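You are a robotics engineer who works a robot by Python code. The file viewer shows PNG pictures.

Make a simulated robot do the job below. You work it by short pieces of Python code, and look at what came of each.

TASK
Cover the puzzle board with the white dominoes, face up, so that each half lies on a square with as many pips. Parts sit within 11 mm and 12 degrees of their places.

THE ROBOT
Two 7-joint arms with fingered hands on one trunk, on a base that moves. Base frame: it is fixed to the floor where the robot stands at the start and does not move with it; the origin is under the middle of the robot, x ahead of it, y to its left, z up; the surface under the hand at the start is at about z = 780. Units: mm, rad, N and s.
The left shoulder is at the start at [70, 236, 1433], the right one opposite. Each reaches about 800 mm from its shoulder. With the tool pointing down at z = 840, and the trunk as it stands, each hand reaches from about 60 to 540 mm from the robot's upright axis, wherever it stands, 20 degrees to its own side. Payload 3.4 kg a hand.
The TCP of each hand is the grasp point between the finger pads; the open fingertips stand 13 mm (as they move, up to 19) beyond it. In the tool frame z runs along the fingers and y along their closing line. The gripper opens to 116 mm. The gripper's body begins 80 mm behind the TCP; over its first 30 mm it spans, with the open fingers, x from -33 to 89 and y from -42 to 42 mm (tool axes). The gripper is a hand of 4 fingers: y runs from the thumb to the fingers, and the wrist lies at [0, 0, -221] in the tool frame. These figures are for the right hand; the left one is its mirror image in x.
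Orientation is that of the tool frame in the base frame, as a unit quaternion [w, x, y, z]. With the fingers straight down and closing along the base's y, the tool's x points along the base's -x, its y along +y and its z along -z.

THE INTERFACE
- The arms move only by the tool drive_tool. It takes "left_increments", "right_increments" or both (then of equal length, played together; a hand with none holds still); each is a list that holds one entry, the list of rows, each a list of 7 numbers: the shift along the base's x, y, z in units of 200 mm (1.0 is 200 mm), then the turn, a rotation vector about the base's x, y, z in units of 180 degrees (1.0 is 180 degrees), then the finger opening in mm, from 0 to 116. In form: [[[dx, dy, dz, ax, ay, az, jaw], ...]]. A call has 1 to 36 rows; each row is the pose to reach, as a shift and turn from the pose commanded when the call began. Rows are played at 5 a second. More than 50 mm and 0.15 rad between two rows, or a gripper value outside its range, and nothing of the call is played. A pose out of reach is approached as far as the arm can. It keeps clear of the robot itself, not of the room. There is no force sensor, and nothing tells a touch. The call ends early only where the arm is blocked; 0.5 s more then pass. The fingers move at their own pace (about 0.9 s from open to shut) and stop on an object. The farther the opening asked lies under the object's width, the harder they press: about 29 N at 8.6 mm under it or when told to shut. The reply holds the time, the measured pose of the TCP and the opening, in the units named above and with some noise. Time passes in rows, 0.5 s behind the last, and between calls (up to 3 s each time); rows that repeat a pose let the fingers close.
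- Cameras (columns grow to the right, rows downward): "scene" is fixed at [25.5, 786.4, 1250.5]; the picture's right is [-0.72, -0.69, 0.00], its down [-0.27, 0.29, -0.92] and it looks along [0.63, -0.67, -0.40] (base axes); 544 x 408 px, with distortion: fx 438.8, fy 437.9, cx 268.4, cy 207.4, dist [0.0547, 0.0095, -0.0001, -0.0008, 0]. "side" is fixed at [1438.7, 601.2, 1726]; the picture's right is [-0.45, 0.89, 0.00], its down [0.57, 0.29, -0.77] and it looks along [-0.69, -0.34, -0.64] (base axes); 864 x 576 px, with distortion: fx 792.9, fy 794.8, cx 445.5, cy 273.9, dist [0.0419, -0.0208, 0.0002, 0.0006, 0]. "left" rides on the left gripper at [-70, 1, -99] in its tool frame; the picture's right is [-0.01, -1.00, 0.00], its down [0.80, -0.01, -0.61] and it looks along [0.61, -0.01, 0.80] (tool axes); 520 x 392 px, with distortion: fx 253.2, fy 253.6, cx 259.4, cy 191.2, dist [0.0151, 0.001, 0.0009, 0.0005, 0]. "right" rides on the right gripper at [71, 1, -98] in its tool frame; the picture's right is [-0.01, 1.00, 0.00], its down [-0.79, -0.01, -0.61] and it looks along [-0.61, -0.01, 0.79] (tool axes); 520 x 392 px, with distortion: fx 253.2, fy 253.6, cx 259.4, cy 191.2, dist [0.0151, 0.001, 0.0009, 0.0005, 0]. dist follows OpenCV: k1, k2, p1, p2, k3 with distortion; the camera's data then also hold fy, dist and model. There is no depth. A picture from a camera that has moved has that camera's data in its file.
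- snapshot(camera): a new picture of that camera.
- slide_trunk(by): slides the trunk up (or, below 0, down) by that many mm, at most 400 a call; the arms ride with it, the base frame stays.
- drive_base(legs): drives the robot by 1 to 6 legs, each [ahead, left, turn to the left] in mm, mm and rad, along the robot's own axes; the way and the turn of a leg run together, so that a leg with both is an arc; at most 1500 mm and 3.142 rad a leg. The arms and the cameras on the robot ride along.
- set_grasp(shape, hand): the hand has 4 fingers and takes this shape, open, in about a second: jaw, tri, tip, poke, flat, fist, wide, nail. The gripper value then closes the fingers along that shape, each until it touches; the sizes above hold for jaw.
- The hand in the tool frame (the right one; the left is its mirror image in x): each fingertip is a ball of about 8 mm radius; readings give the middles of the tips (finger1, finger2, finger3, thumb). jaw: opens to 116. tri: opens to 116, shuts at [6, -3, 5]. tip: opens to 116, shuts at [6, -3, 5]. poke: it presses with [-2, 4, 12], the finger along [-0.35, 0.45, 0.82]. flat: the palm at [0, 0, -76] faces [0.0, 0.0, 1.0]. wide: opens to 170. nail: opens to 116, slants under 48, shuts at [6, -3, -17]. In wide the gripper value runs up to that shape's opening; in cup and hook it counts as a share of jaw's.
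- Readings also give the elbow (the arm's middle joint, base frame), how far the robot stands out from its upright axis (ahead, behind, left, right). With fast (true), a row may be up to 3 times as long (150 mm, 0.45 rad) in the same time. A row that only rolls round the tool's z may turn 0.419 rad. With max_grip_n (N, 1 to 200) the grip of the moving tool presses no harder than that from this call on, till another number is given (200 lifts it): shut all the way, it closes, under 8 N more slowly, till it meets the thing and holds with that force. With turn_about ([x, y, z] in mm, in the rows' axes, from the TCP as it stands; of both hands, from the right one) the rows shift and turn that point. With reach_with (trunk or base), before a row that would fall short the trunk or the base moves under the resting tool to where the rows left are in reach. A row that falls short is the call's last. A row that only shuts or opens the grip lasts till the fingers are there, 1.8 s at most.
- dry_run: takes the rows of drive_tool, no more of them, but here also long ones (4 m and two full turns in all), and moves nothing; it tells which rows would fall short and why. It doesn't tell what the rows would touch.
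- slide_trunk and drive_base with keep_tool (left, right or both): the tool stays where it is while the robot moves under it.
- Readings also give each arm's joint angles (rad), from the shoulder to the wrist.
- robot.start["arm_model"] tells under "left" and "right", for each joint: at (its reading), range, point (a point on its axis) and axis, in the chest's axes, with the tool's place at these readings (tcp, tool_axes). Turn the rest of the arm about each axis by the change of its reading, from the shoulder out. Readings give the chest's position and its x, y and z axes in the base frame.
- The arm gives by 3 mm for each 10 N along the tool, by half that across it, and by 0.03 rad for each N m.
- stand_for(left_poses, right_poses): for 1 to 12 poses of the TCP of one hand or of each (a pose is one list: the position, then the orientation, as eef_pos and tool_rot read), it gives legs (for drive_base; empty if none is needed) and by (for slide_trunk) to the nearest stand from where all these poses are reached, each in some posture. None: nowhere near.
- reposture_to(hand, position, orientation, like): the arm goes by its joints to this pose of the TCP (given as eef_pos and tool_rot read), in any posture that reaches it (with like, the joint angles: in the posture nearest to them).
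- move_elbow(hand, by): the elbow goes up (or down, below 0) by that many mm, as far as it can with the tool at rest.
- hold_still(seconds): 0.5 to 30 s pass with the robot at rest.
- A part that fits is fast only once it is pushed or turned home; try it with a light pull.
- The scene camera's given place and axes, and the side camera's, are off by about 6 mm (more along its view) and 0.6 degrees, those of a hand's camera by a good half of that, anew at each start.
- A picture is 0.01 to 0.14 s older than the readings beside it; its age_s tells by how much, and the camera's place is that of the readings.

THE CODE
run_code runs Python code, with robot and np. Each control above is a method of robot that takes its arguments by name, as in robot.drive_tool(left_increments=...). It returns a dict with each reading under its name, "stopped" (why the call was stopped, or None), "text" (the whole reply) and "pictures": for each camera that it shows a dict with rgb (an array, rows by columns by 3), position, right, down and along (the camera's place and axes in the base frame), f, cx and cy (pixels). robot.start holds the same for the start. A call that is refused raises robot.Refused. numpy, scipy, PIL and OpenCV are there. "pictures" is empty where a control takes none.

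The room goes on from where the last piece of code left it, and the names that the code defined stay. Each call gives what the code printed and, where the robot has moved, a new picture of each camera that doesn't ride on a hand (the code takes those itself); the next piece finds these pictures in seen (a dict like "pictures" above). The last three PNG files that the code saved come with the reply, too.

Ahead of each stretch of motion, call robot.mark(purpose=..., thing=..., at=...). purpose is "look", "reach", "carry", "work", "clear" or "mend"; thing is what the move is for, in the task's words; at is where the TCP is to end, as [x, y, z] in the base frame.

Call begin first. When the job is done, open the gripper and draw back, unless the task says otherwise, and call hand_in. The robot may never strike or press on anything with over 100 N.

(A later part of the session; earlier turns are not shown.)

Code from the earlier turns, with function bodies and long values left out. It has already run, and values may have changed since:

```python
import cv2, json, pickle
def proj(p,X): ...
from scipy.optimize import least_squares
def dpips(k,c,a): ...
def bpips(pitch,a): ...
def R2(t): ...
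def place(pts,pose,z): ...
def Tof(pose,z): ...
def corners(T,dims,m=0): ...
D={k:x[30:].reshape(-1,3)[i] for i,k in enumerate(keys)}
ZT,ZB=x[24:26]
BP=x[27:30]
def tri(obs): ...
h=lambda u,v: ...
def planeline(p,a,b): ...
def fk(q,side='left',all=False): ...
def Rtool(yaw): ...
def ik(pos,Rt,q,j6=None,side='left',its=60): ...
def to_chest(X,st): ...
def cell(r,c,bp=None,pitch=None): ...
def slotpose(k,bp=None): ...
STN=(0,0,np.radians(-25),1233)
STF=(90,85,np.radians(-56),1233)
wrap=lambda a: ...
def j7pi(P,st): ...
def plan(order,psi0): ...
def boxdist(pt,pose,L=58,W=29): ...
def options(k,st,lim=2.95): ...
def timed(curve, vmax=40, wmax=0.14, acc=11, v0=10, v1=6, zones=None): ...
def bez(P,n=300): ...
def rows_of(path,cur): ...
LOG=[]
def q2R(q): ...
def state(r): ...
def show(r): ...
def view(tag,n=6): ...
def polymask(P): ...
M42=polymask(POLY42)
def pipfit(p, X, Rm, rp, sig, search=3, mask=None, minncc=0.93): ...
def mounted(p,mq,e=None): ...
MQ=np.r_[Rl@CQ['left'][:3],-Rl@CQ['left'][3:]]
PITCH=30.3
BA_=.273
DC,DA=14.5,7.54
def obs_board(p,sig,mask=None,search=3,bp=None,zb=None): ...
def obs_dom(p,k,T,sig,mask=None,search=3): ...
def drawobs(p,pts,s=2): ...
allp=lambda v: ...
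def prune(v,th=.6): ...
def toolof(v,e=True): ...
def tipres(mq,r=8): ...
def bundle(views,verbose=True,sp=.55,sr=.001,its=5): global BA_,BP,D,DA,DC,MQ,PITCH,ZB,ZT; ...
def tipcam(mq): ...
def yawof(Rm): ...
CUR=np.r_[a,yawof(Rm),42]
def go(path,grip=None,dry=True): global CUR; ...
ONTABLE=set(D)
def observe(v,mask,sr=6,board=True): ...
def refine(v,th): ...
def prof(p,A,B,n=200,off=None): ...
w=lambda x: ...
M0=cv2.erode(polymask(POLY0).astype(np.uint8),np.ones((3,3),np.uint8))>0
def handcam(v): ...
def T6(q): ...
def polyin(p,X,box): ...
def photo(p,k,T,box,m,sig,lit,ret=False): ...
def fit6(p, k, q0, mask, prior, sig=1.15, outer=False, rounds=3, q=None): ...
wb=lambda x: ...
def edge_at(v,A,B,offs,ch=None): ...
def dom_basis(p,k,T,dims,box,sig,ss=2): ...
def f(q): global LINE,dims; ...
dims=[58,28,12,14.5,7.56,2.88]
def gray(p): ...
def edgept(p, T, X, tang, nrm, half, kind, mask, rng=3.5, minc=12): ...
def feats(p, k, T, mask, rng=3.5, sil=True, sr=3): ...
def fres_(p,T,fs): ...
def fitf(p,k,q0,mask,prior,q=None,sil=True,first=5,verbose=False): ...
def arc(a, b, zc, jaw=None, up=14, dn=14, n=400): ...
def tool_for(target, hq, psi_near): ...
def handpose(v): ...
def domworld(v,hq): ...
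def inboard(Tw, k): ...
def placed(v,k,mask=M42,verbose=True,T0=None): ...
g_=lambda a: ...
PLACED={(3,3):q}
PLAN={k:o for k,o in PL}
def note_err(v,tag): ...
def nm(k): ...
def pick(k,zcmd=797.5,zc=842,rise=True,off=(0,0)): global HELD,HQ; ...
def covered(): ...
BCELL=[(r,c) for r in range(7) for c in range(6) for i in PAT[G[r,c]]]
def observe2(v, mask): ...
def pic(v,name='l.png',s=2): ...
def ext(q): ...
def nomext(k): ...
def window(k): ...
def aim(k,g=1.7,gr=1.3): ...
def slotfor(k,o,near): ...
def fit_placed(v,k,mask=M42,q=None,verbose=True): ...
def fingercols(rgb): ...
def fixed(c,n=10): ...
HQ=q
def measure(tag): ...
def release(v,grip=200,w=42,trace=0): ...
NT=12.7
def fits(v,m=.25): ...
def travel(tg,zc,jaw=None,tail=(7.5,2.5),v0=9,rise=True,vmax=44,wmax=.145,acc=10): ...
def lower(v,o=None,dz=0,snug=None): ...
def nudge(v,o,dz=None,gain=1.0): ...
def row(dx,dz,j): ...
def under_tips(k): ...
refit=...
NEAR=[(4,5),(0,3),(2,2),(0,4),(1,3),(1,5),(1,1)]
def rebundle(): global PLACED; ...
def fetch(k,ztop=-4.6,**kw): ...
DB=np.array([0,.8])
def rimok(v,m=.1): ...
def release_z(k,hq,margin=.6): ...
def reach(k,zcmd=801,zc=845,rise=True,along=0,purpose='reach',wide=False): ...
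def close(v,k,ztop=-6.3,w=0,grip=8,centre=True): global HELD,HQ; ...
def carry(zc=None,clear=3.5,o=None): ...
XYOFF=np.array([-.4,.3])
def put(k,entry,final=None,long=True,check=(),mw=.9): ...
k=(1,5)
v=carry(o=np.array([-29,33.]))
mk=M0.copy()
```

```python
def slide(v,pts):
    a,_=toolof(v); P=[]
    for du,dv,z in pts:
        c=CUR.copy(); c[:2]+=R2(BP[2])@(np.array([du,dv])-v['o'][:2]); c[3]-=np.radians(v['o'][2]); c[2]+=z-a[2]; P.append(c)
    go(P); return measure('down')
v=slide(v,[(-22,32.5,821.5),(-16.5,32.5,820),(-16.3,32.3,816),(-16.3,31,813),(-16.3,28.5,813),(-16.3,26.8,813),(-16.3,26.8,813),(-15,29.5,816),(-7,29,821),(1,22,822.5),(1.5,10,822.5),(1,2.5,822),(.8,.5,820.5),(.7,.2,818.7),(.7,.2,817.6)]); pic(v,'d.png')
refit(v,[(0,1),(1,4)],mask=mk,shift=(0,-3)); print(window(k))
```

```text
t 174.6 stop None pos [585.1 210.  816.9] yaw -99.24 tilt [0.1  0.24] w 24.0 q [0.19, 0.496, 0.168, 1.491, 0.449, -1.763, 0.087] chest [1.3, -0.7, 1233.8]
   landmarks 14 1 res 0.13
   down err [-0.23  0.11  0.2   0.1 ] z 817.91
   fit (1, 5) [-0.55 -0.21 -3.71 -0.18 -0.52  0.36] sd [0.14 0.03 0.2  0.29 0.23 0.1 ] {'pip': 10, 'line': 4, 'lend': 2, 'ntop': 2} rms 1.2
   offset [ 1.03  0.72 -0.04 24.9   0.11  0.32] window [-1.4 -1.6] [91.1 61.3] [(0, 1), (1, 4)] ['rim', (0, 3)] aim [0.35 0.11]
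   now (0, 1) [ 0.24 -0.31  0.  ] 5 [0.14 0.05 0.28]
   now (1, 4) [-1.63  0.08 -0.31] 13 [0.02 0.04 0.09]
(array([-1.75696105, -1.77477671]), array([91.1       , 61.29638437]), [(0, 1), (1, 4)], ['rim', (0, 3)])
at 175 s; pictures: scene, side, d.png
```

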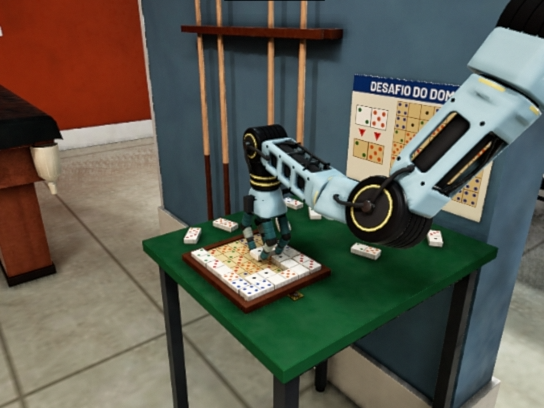

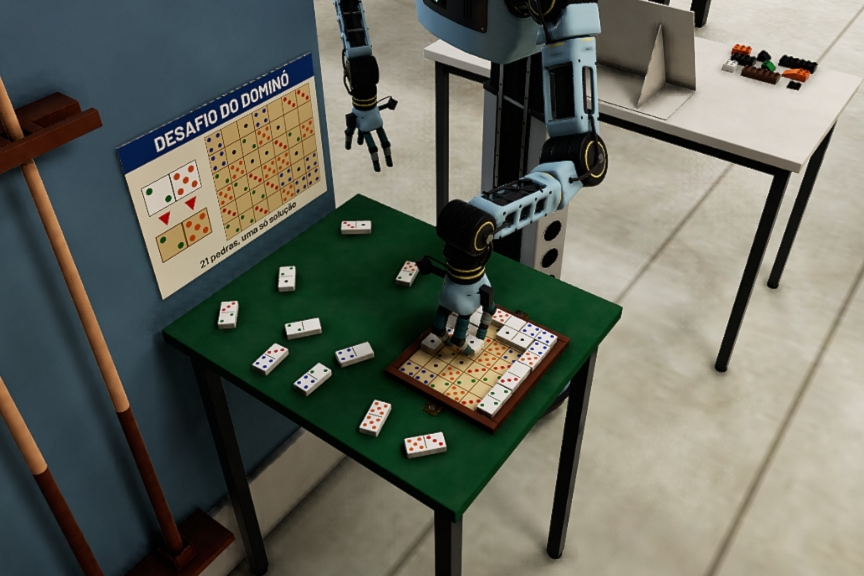

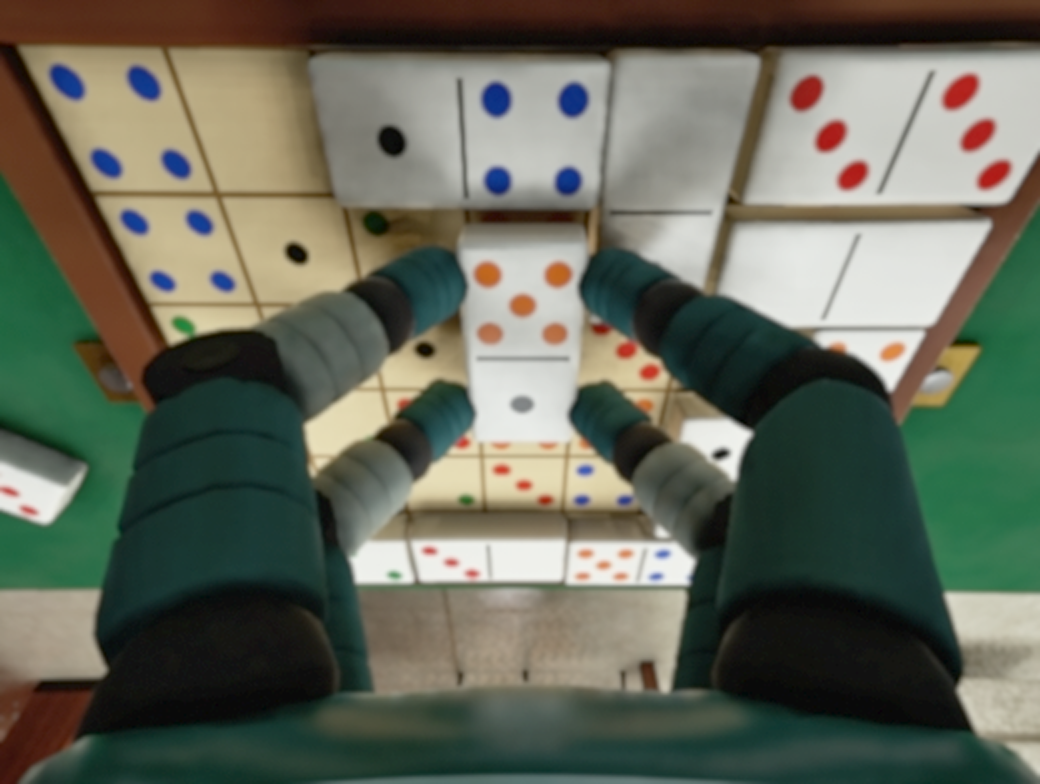

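```python
v=nudge(v,[.1,-.4],dz=-.4)
lo,hi,_,_=window(k)
if (v['o'][:2]-lo>.6).all():
    v=release(v); pic(v); refit(v,[(0,1),(1,4),(0,0),(3,3)])
```

```text
t 175.1 stop None pos [583.6 209.6 817.4] yaw -99.24 tilt [0.17 0.15] w 24.2 q [0.187, 0.492, 0.168, 1.496, 0.447, -1.763, 0.091] chest [1.1, -0.7, 1233.8]
   landmarks 14 1 res 0.09
   nudge err [-0.07  0.12 -0.08  0.08] z 817.23
   fit (1, 5) [-0.55 -0.17 -3.71 -0.22 -0.5   0.41] sd [0.13 0.03 0.2  0.29 0.23 0.1 ] {'pip': 10, 'line': 4, 'lend': 2, 'ntop': 3} rms 1.1
   offset [ 0.3  -0.36  0.04 24.22  0.1   0.34] window [-1.8 -1.8] [91.1 61.3] [(0, 1), (1, 4)] ['rim', (0, 3)] aim [-0.06 -0.07]
t 176.4 stop None pos [583.4 209.4 817.1] yaw -99.24 tilt [0.1  0.24] w 43.1 q [0.187, 0.492, 0.168, 1.496, 0.447, -1.763, 0.091] chest [1.1, -0.7, 1233.8]
   [[-19.2, 28.9, 5.3], [19.3, 29.2, 4.7], [18.6, -29.3, 5.6], [-19.3, -29.8, 3.7]]
   landmarks 21 1 res 0.11
   rel err [-0.63 -0.19 -0.37  0.02] z 816.94
   fit (1, 5) [584.04 212.07 802.61  -0.57   0.09 -98.  ] sd [0.04 0.19 0.3  0.35 0.48 0.1 ] {'pip': 12, 'line': 4, 'lend': 2, 'ntop': 3} rms 1.4
   LAID (1, 5) [-0.54  1.68  1.01 13.32  0.    0.57] moved [-0.85  2.04  0.98]
   flat [-0.54  2.11  1.02 12.73 -0.    0.  ]
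   now (0, 1) [ 0.16 -0.26 -0.03] 6 [0.1  0.05 0.28]
   now (1, 4) [-1.65 -0.22  0.4 ] 16 [0.03 0.04 0.08]
   unseen (0, 0)
   now (3, 3) [-0.51 -0.67 -0.18] 18 [0.12 0.06 0.05]
at 176 s; pictures: scene, side, l.png
```

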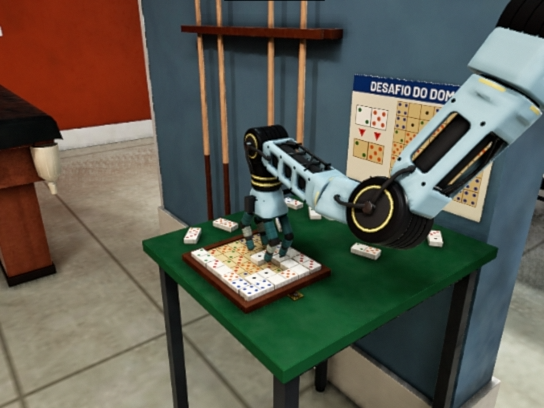

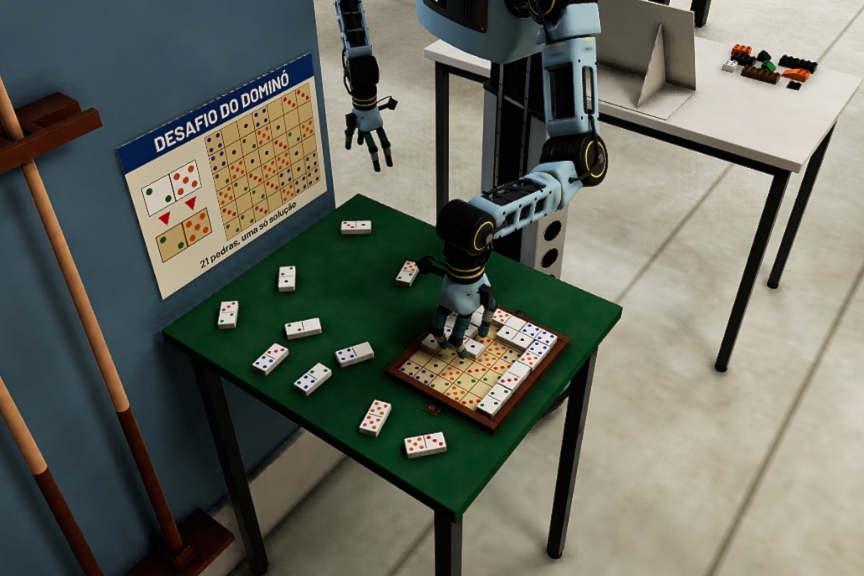

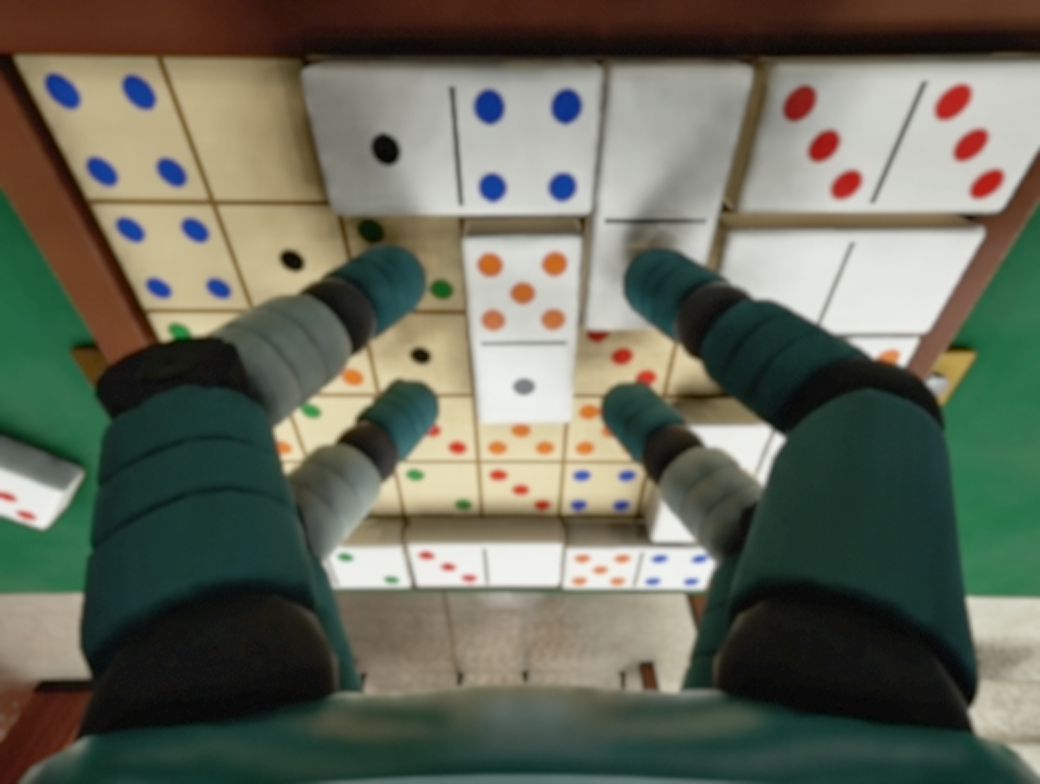

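```python
FAR=[(0,4),(2,4),(3,5),(2,3),(5,5),(3,4),(1,2),(0,2),(1,3),(2,5)]
ORD=[None]*7+FAR
c,_,PL=plan(FAR,np.radians(-130))
for k,o in PL: PLAN[k]=o; print(k,np.round(np.degrees(o[:2])),np.round(o[2:],2),[np.round(np.degrees(o[:2])).astype(int).tolist() for o in options(k,STF)])
bx,by,hd=LOG[-1]['robot x, y, heading']; print(bx,by,hd)
def virt(P,st,dz=0):
    l=R2(-st[2])@(np.array(P[:2])-st[:2]); return np.r_[np.array([bx,by])+R2(hd)@l,P[2]-dz,P[3]-st[2]+hd,42]
def trial(ks,st,dz=0):
    rows=[]
    for k in ks:
        sp=slotpose(k); a,b=PLAN[k][:2]
        for P in([*D[k][:2],840,a],[*D[k][:2],796,a],[*D[k][:2],840,a],[*sp[:2],842,b],[*sp[:2],808,b],[*sp[:2],842,b]): rows.append(virt(P,st,dz))
    return robot.dry_run(left_increments=[rows_of(rows,CUR)])['text'].split('\n')[0][:330]
for k in FAR: print(k,trial([k],STF))
```

```text
(0, 4) [-39.  -9.] [1.89 2.21] [[-39, -9], [-219, -189]]
(2, 4) [-11. -99.] [2.2  0.48] [[-11, -99], [-191, -279]]
(3, 5) [-50. -99.] [0.95 0.28] [[-50, -99], [-230, -279]]
(2, 3) [-147.   -9.] [-0.    1.97] [[-147, -9]]
(5, 5) [ 7. -9.] [2.21 1.9 ] [[-173, -189], [-173, -9], [7, -9], [7, -189]]
(3, 4) [  -4. -189.] [ 2.4  -1.35] [[-4, -189], [-184, -9]]
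(1, 2) [-147. -189.] [ 0.56 -1.01] [[-147, -189], [-327, -9]]
(0, 2) [ -47. -189.] [ 1.95 -1.32] [[-47, -189], [-227, -9]]
(1, 3) [-241.  -99.] [-0.41  0.4 ] [[-61, -279], [-241, -99]]
(2, 5) [-172.  -99.] [0.23 0.4 ] [[-172, -99], [-352, -279]]
2.4 -0.8 -0.444
(0, 4) every row is in reach
(2, 4) every row is in reach
(3, 5) every row is in reach
(2, 3) every row is in reach
(5, 5) every row is in reach
(3, 4) every row is in reach
(1, 2) every row is in reach
(0, 2) every row is in reach
(1, 3) every row is in reach
(2, 5) every row is in reach
at 176 s; pictures: scene, side
```

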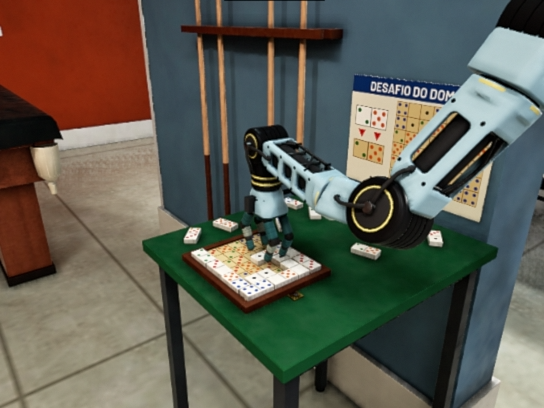

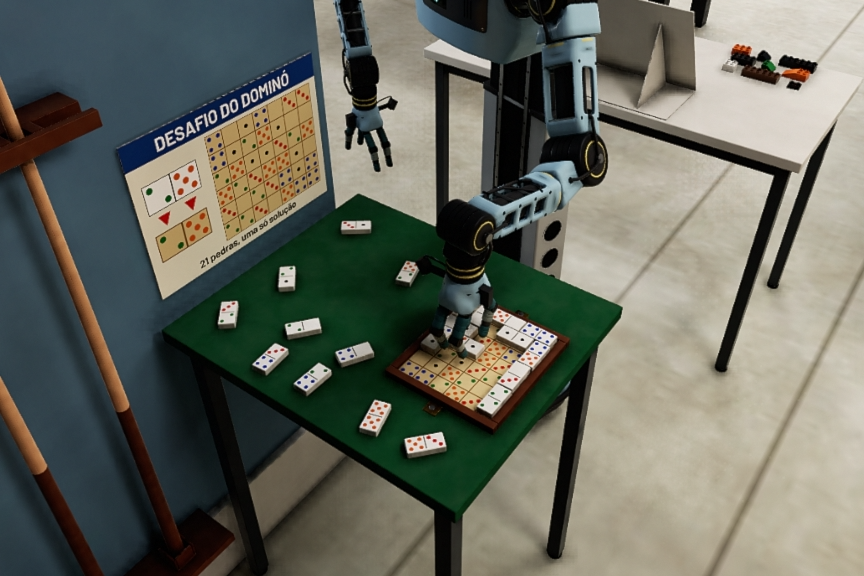

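```python
c0=CUR.copy(); tg=c0.copy(); tg[2]=850; tg[3]=np.radians(-39+30.6)
m=c0.copy(); m[2]=850
robot.mark(purpose='reach',thing=nm((0,4)),at=[676,53,797])
r=go(timed(bez([c0,m,m,tg]),v0=7,v1=10,vmax=44,wmax=.145,acc=10))
bx,by,hd=r['robot x, y, heading']; dl=R2(-hd)@(np.array(STF[:2])-[bx,by]); print(dl,STF[2]-hd)
r=robot.drive_base(legs=[[float(dl[0]),float(dl[1]),0.],[0.,0.,float(STF[2]-hd)]]); LOG.append(r); show(r); print(r['robot x, y, heading'],r['right_eef_pos'],r['right_elbow'])
v=view('F',8); observe2(v,M42); a,Rm=toolof(v); print(a,np.degrees(yawof(Rm)),v['e']); pic(v)
```

```text
t 179.9 stop None pos [584.3 210.5 848.3] yaw -8.38 tilt [ 0.11 -0.01] w 42.8 q [0.323, 0.188, 0.468, 1.562, 0.017, -1.932, 1.37] chest [1.2, -0.9, 1233.8]
[ 42.25053918 115.10991243] -0.5333843811168246
t 182.8 stop None pos [698.  -33.8 849.3] yaw -39.01 tilt [0. 0.] w 42.8 q [0.323, 0.187, 0.466, 1.564, 0.017, -1.934, 1.37] chest [86.7, 83.7, 1234.6]
[84.8, 87.0, -0.978] [-116.9, -202.8, 682.0] [-294.3, -239.2, 1145.1]
   landmarks 0 20 res 0.10
[696.81523011 -33.6589512  849.18861148] -39.14944203204225 [-0.58688559  0.17974368  0.31309542  0.00113144 -0.00097156 -0.00083005]
at 183 s; pictures: scene, side, l.png
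```

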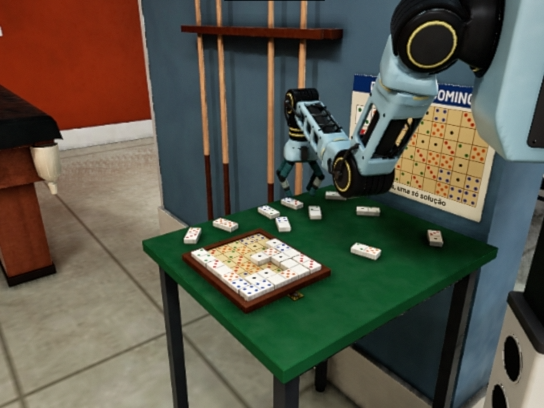

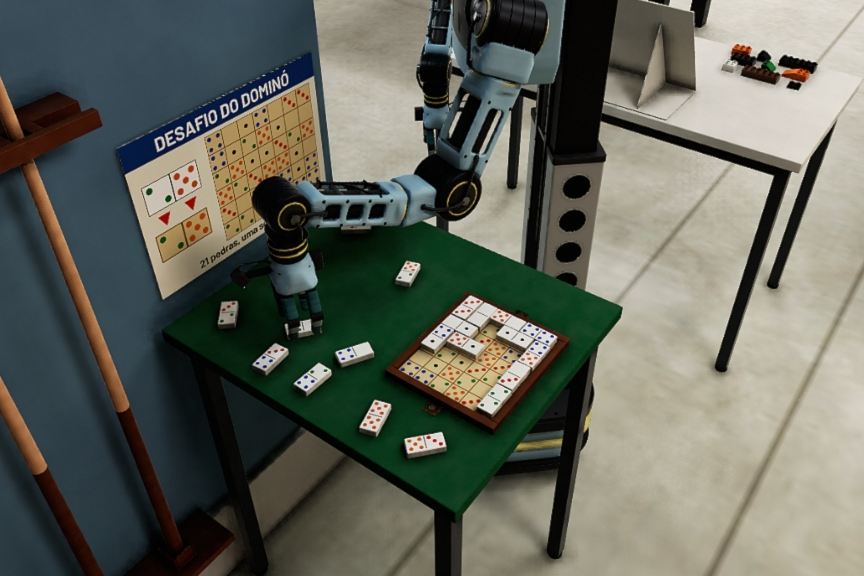

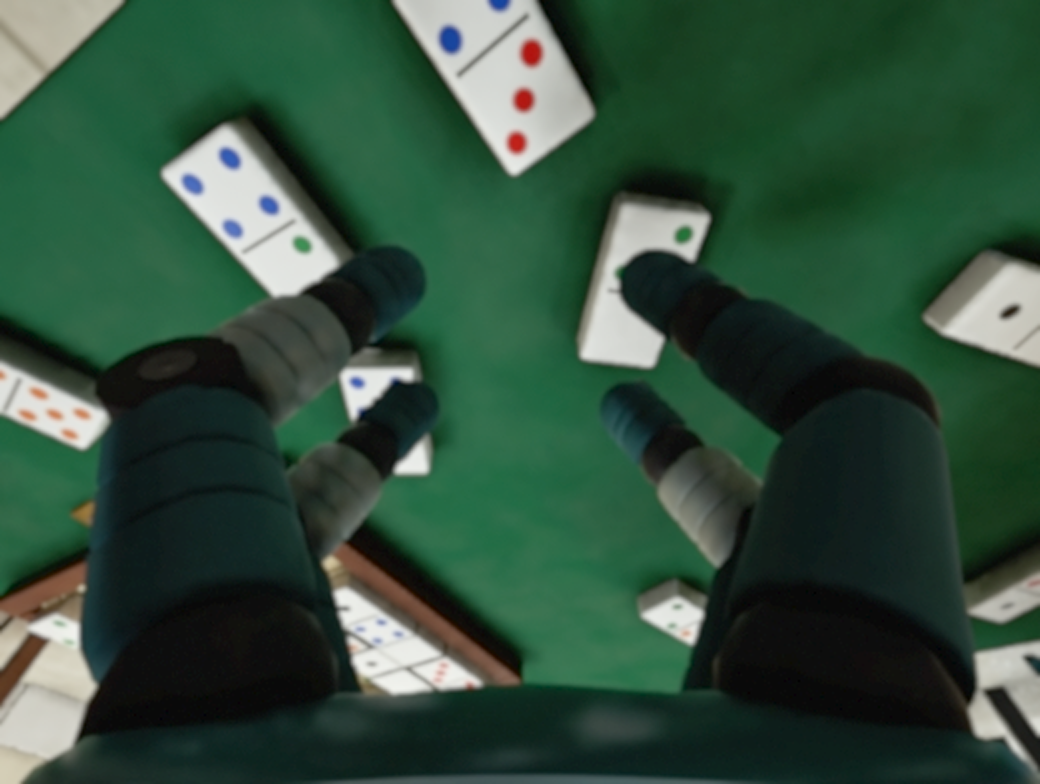

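```python
CUR=np.r_[a[:2],850,yawof(Rm),42]; XYOFF=np.zeros(2)
def refine(v,th):
    X=[place(bpips(PITCH,PITCH*BA_),BP,ZB)[i] for i,c in v['ob']]+[place(dpips(k,DC,DA),D[k],ZT)[i] for k,o in v['od'].items() for i,c in o]
    U=allp(v); sg=[.15]*len(U); ex=v.get('op',[])
    X+=[x for x,c in ex]; U=U+[c for x,c in ex]; sg+=[.5]*len(ex)
    if not U: v['e']=np.zeros(6); return 0,0
    X=np.array(X);U=np.array(U);sg=np.array(sg)[:,None]
    rr=least_squares(lambda e:np.r_[((proj(mounted(v,MQ,e*[1,1,1,1e-3,1e-3,1e-3]),X)-U)/sg).ravel(),e[:3]/.7,e[3:]/1.2],np.zeros(6),loss='cauchy',f_scale=3)
    v['e']=rr.x*[1,1,1,1e-3,1e-3,1e-3]; prune(v,th)
    return len(allp(v)),np.median(np.abs(rr.fun[:-6].reshape(-1,2)*sg))
def observe2(v,mask):
    for sr,th in((5,1.5),(1,.8)):
        p=mounted(v,MQ,v.get('e')); cov=covered(); mk=mask.copy()
        if mask is M0: mk[105:225,226:302]=False
        v['op']=[]
        for k,q in PLACED.items():
            if k==HELD: continue
            T=T6(q); P_=dpips(k,DC,DA)
            v['op']+=[(T[0]@np.r_[P_[i],0]+T[1],c) for i,c in obs_dom(p,k,T,1.15,mk,max(sr-1,2))]
        X=place(bpips(PITCH,BA_*PITCH),BP,ZB); v['ob']=[]
        for q in PLACED.values():
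            c=corners(T6(q),dims,.5)
            if ((c-p['position'])@p['along']).min()>15:
                m=np.zeros(mk.shape,np.uint8); cv2.fillConvexPoly(m,cv2.convexHull(np.clip(np.round(proj(p,c)),-3000,3000).astype(np.int32)),1); mk&=m==0
        for i,x in enumerate(X):
            if BCELL[i] in cov: continue
            c=pipfit(p,x,np.eye(3),3.3,1.15,sr,mk)
            if c is not None: v['ob'].append((i,c))
        v['od']={k:obs_dom(p,k,Tof(D[k],ZT),1.15,mk,sr) for k in ONTABLE}
        n=refine(v,th)
    print('   landmarks',len(v['ob']),n[0]-len(v['ob']),len(v['op']),'res %.2f'%n[1])
k=(0,4); print(window(k))
v=fetch(k,zc=846); v=put(k,[-1.2,.5],check=[(1,4)])
if rimok(v): v=release(v); pic(v)
```

```text
(array([-3.5541903, -1.1      ]), array([  1.1      , 122.4917441]), [(1, 4), 'rim'], ['rim', (2, 2)])
t 185.0 stop None pos [675.5  53.6 796.1] yaw -39.01 tilt [0. 0.] w 42.8 q [0.066, 0.15, 0.628, 1.686, 0.086, -1.827, 1.246] chest [87.9, 83.3, 1233.4]
  rows 9
   landmarks 0 1 4 res 0.09
   at err [-0.91 -0.93 -1.03 -0.2 ] z 796.84
   fit (0, 4) [-0.1   1.13 -4.75 -0.01  0.    0.46] sd [0.11 0.03 0.18 0.16 0.14 0.13] {'pip': 8, 'line': 4, 'lend': 2, 'ntop': 3, 'far': 3, 'side': 10} rms 1.1
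t 186.5 stop None pos [676.9  54.9 795.5] yaw -39.01 tilt [ 0.11 -0.04] w 26.3 q [0.066, 0.154, 0.632, 1.684, 0.089, -1.827, 1.243] chest [88.0, 83.3, 1233.4]
   [[-19.5, 19.1, 3.7], [18.8, 19.2, 5.0], [18.5, -19.5, 3.8], [-19.4, -19.8, 4.1]]
   landmarks 1 1 4 res 0.09
   grip err [-0.38 -0.13 -0.6  -0.19] z 797.12
   fit (0, 4) [ 0.13 -0.53 -4.42  0.08 -0.1  -0.22] sd [0.15 0.04 0.24 0.35 0.26 0.17] {'pip': 6, 'line': 4, 'lend': 2, 'ntop': 3, 'far': 3, 'side': 5} rms 1.1
t 189.1 stop None pos [650.1 157.1 822.2] yaw -8.60 tilt [ 0.11 -0.12] w 26.3 q [-0.03, 0.045, 0.942, 1.922, 0.058, -1.939, 1.477] chest [87.8, 83.7, 1233.1]
  rows 11 [[-19.5, 19.1, 3.7], [19.0, 19.6, 4.0], [18.5, -19.5, 3.8], [-19.4, -19.8, 4.1]]
   landmarks 12 0 22 res 0.18
   hover err [-0.35  0.5   0.75  0.22] z 823.37
   fit (0, 4) [ 0.18 -0.45 -4.33 -0.04 -0.19 -0.23] sd [0.14 0.06 0.22 0.3  0.28 0.17] {'pip': 6, 'line': 4, 'lend': 2, 'ntop': 3} rms 1.2
   offset [-1.55  0.97  0.21 29.74 -0.21  0.35] window [-3.6 -1.1] [  1.1 122.5] [(1, 4), 'rim'] ['rim', (2, 2)] aim [-1.6  0.2]
   now (1, 4) [-1.9  -0.18  0.48] 14 [0.12 0.08 0.25]
   window now [-3.8 -1.1] [  1.1 122.5]
  lower by 14.3 to 809.1
t 190.5 stop None pos [649.6 155.3 807.8] yaw -9.18 tilt [ 0.11 -0.01] w 26.3 q [-0.037, 0.037, 0.937, 1.887, 0.056, -1.892, 1.468] chest [87.6, 83.6, 1233.1]
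   landmarks 10 0 20 res 0.14
   down err [-0.29  0.25  0.53 -0.11] z 808.87
   fit (0, 4) [ 0.22 -0.43 -4.28 -0.05 -0.15 -0.27] sd [0.14 0.06 0.22 0.31 0.28 0.17] {'pip': 6, 'line': 4, 'lend': 2, 'ntop': 3} rms 1.1
   offset [-1.07  0.29 -0.36 15.29 -0.16  0.26] window [-3.8 -1.1] [  1.1 122.5] [(1, 4), 'rim'] ['rim', (2, 2)] aim [-1.73  0.2 ]
t 191.9 stop None pos [649.5 155.3 807.3] yaw -9.18 tilt [ 0.11 -0.01] w 43.7 q [-0.037, 0.035, 0.937, 1.887, 0.056, -1.89, 1.468] chest [87.7, 83.6, 1233.1]
   [[-18.6, 28.8, 3.8], [18.4, 29.0, 5.1], [19.1, -30.3, 5.0], [-19.2, -30.2, 3.8]]
   landmarks 8 0 21 res 0.11
   rel err [-0.36  0.3  -0.1  -0.09] z 808.25
   fit (0, 4) [650.27 155.05 802.71  -0.23  -0.3   -9.78] sd [0.15 0.05 0.24 0.47 0.36 0.17] {'pip': 8, 'line': 4, 'lend': 2, 'ntop': 3} rms 1.3
   LAID (0, 4) [-1.18  0.77 -0.78 13.41 -0.34  0.18] moved [-0.11  0.47 -0.42]
   flat [-1.54  0.78 -0.83 12.85  0.01  0.  ]
at 192 s; pictures: scene, side, h.png, d.png, l.png
```

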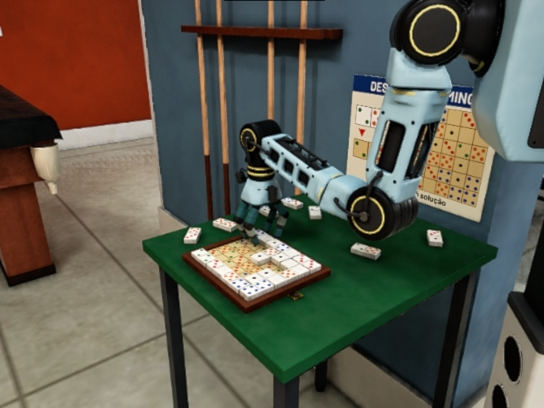

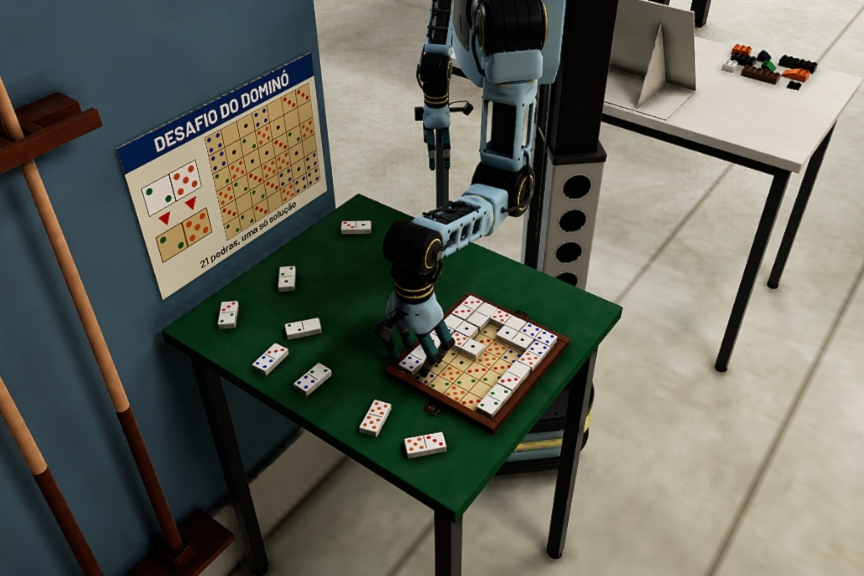

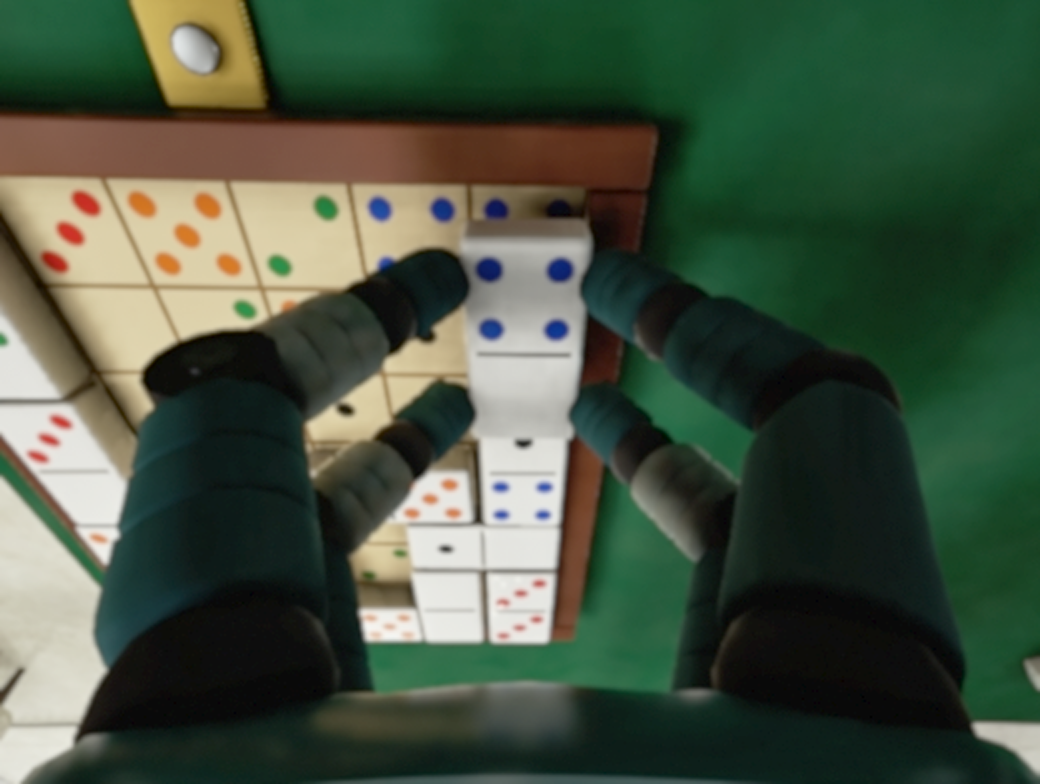

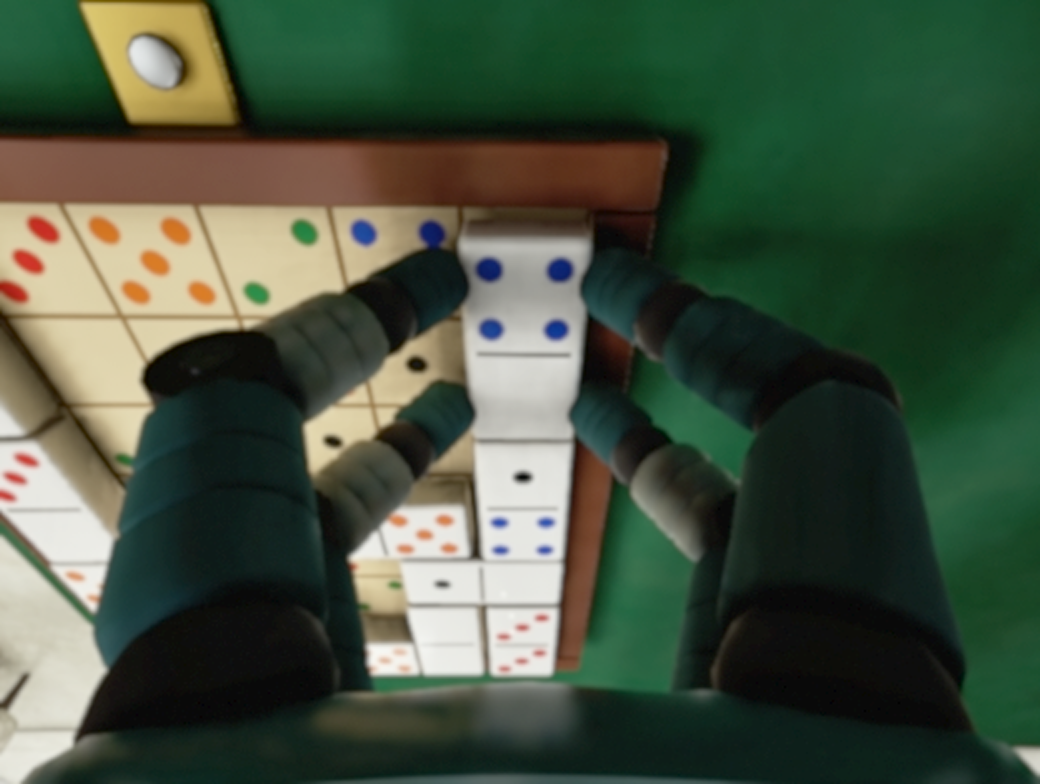

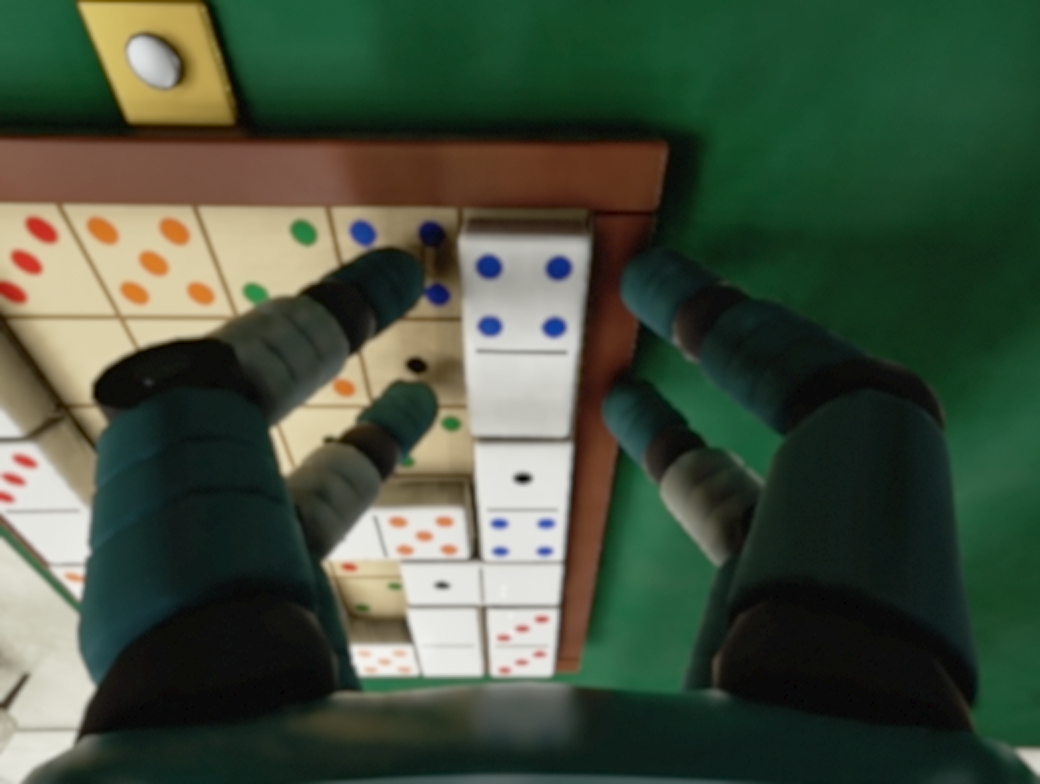

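```python
XYOFF=np.array([-.4,0])
k=(2,4); print(window(k))
v=fetch(k,zc=836); v=put(k,[-.3,1.1],[.1,-2.0])
if rimok(v): v=release(v); pic(v); refit(v,[(0,4)],shift=(0,-1))
```

```text
(array([-62.03039872,  -0.80652628]), array([ 1.1      , 62.4917441]), [(1, 5), (0, 4)], ['rim', (2, 2)])
t 194.5 stop None pos [753.8  25.  797. ] yaw -10.21 tilt [-0.12 -0.1 ] w 43.5 q [0.403, 0.241, 0.679, 1.262, -0.073, -1.723, 1.644] chest [88.3, 83.0, 1233.2]
  rows 11
   landmarks 7 8 0 res 0.11
   at err [-0.47  0.32  0.03  0.26] z 797.90
   fit (2, 4) [ 0.21 -0.26 -5.41  0.02 -0.35 -0.13] sd [0.13 0.02 0.2  0.16 0.24 0.07] {'pip': 12, 'line': 4, 'lend': 2, 'ntop': 3, 'far': 3, 'side': 10} rms 1.1
t 196.1 stop None pos [753.9  23.6 796.5] yaw -10.21 tilt [-0.12 -0.1 ] w 24.8 q [0.403, 0.241, 0.677, 1.257, -0.073, -1.719, 1.646] chest [88.2, 83.1, 1233.2]
   [[-19.7, 19.3, 3.8], [19.1, 19.7, 4.4], [18.9, -20.5, 3.3], [-18.8, -20.3, 3.6]]
   landmarks 10 7 0 res 0.12
   grip err [-0.07 -0.05 -0.1   0.27] z 796.96
   fit (2, 4) [ 0.15 -0.03 -4.22  0.06 -0.86 -0.31] sd [0.18 0.03 0.27 0.34 0.28 0.1 ] {'pip': 10, 'line': 4, 'lend': 2, 'ntop': 3, 'far': 3, 'side': 5} rms 1.1
t 200.2 stop None pos [673.7 199.3 821.6] yaw -98.44 tilt [-0.1  -0.24] w 24.8 q [-0.351, 0.377, 0.843, 1.81, 0.529, -1.81, 0.18] chest [88.3, 84.2, 1233.9]
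  rows 18 [[-19.7, 19.3, 3.8], [19.1, 19.7, 4.4], [19.0, -18.8, 3.6], [-18.8, -20.3, 3.6]]
   landmarks 5 8 23 res 0.20
   hover err [ 0.23  0.41 -0.05  0.16] z 822.37
   fit (2, 4) [ 0.13  0.   -4.28 -0.02 -1.02 -0.55] sd [0.13 0.03 0.2  0.26 0.22 0.1 ] {'pip': 10, 'line': 4, 'lend': 2, 'ntop': 3} rms 1.6
   offset [ 0.27  1.49 -0.08 28.8   0.12  1.17] window [-62.   -0.8] [ 1.1 62.5] [(1, 5), (0, 4)] ['rim', (2, 2)] aim [-1.1   0.89]
  lower by 13.3 to 809.1
t 201.8 stop None pos [672.  196.8 807.8] yaw -98.35 tilt [0. 0.] w 24.8 q [-0.349, 0.365, 0.822, 1.785, 0.511, -1.772, 0.18] chest [88.1, 84.2, 1233.8]
   landmarks 7 6 18 res 0.17
   down err [-0.14  1.42 -0.06  0.09] z 809.08
   fit (2, 4) [ 0.16 -0.05 -4.22  0.02 -1.   -0.48] sd [0.13 0.03 0.2  0.26 0.21 0.1 ] {'pip': 10, 'line': 4, 'lend': 2, 'ntop': 3} rms 1.5
   offset [-0.44 -1.06  0.   15.57 -0.06  1.01] window [-62.   -0.8] [ 1.1 62.5] [(1, 5), (0, 4)] ['rim', (2, 2)] aim [-1.1   0.89]
t 203.1 stop None pos [672.1 196.3 807.4] yaw -98.35 tilt [-0.09 -0.07] w 42.3 q [-0.347, 0.365, 0.822, 1.784, 0.513, -1.772, 0.18] chest [88.2, 84.2, 1233.8]
   [[-19.3, 28.8, 5.1], [18.6, 29.7, 4.5], [19.2, -28.6, 4.8], [-18.1, -28.7, 4.9]]
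   landmarks 7 6 19 res 0.17
   rel err [-0.05  0.7  -0.47  0.1 ] z 808.68
   fit (2, 4) [672.16 195.11 802.67  -0.58  -0.03 -98.43] sd [0.03 0.14 0.23 0.25 0.31 0.08] {'pip': 12, 'line': 4, 'lend': 2, 'ntop': 3} rms 1.3
   LAID (2, 4) [-0.85 -1.29  0.58 13.37 -0.12  0.57] moved [-0.41 -0.23  0.58]
   flat [-0.89 -0.85  0.54 12.77 -0.    0.  ]
   now (0, 4) [-1.77  0.55 -1.08] 14 [0.02 0.04 0.13]
at 203 s; pictures: scene, side, h.png, d.png, l.png
```

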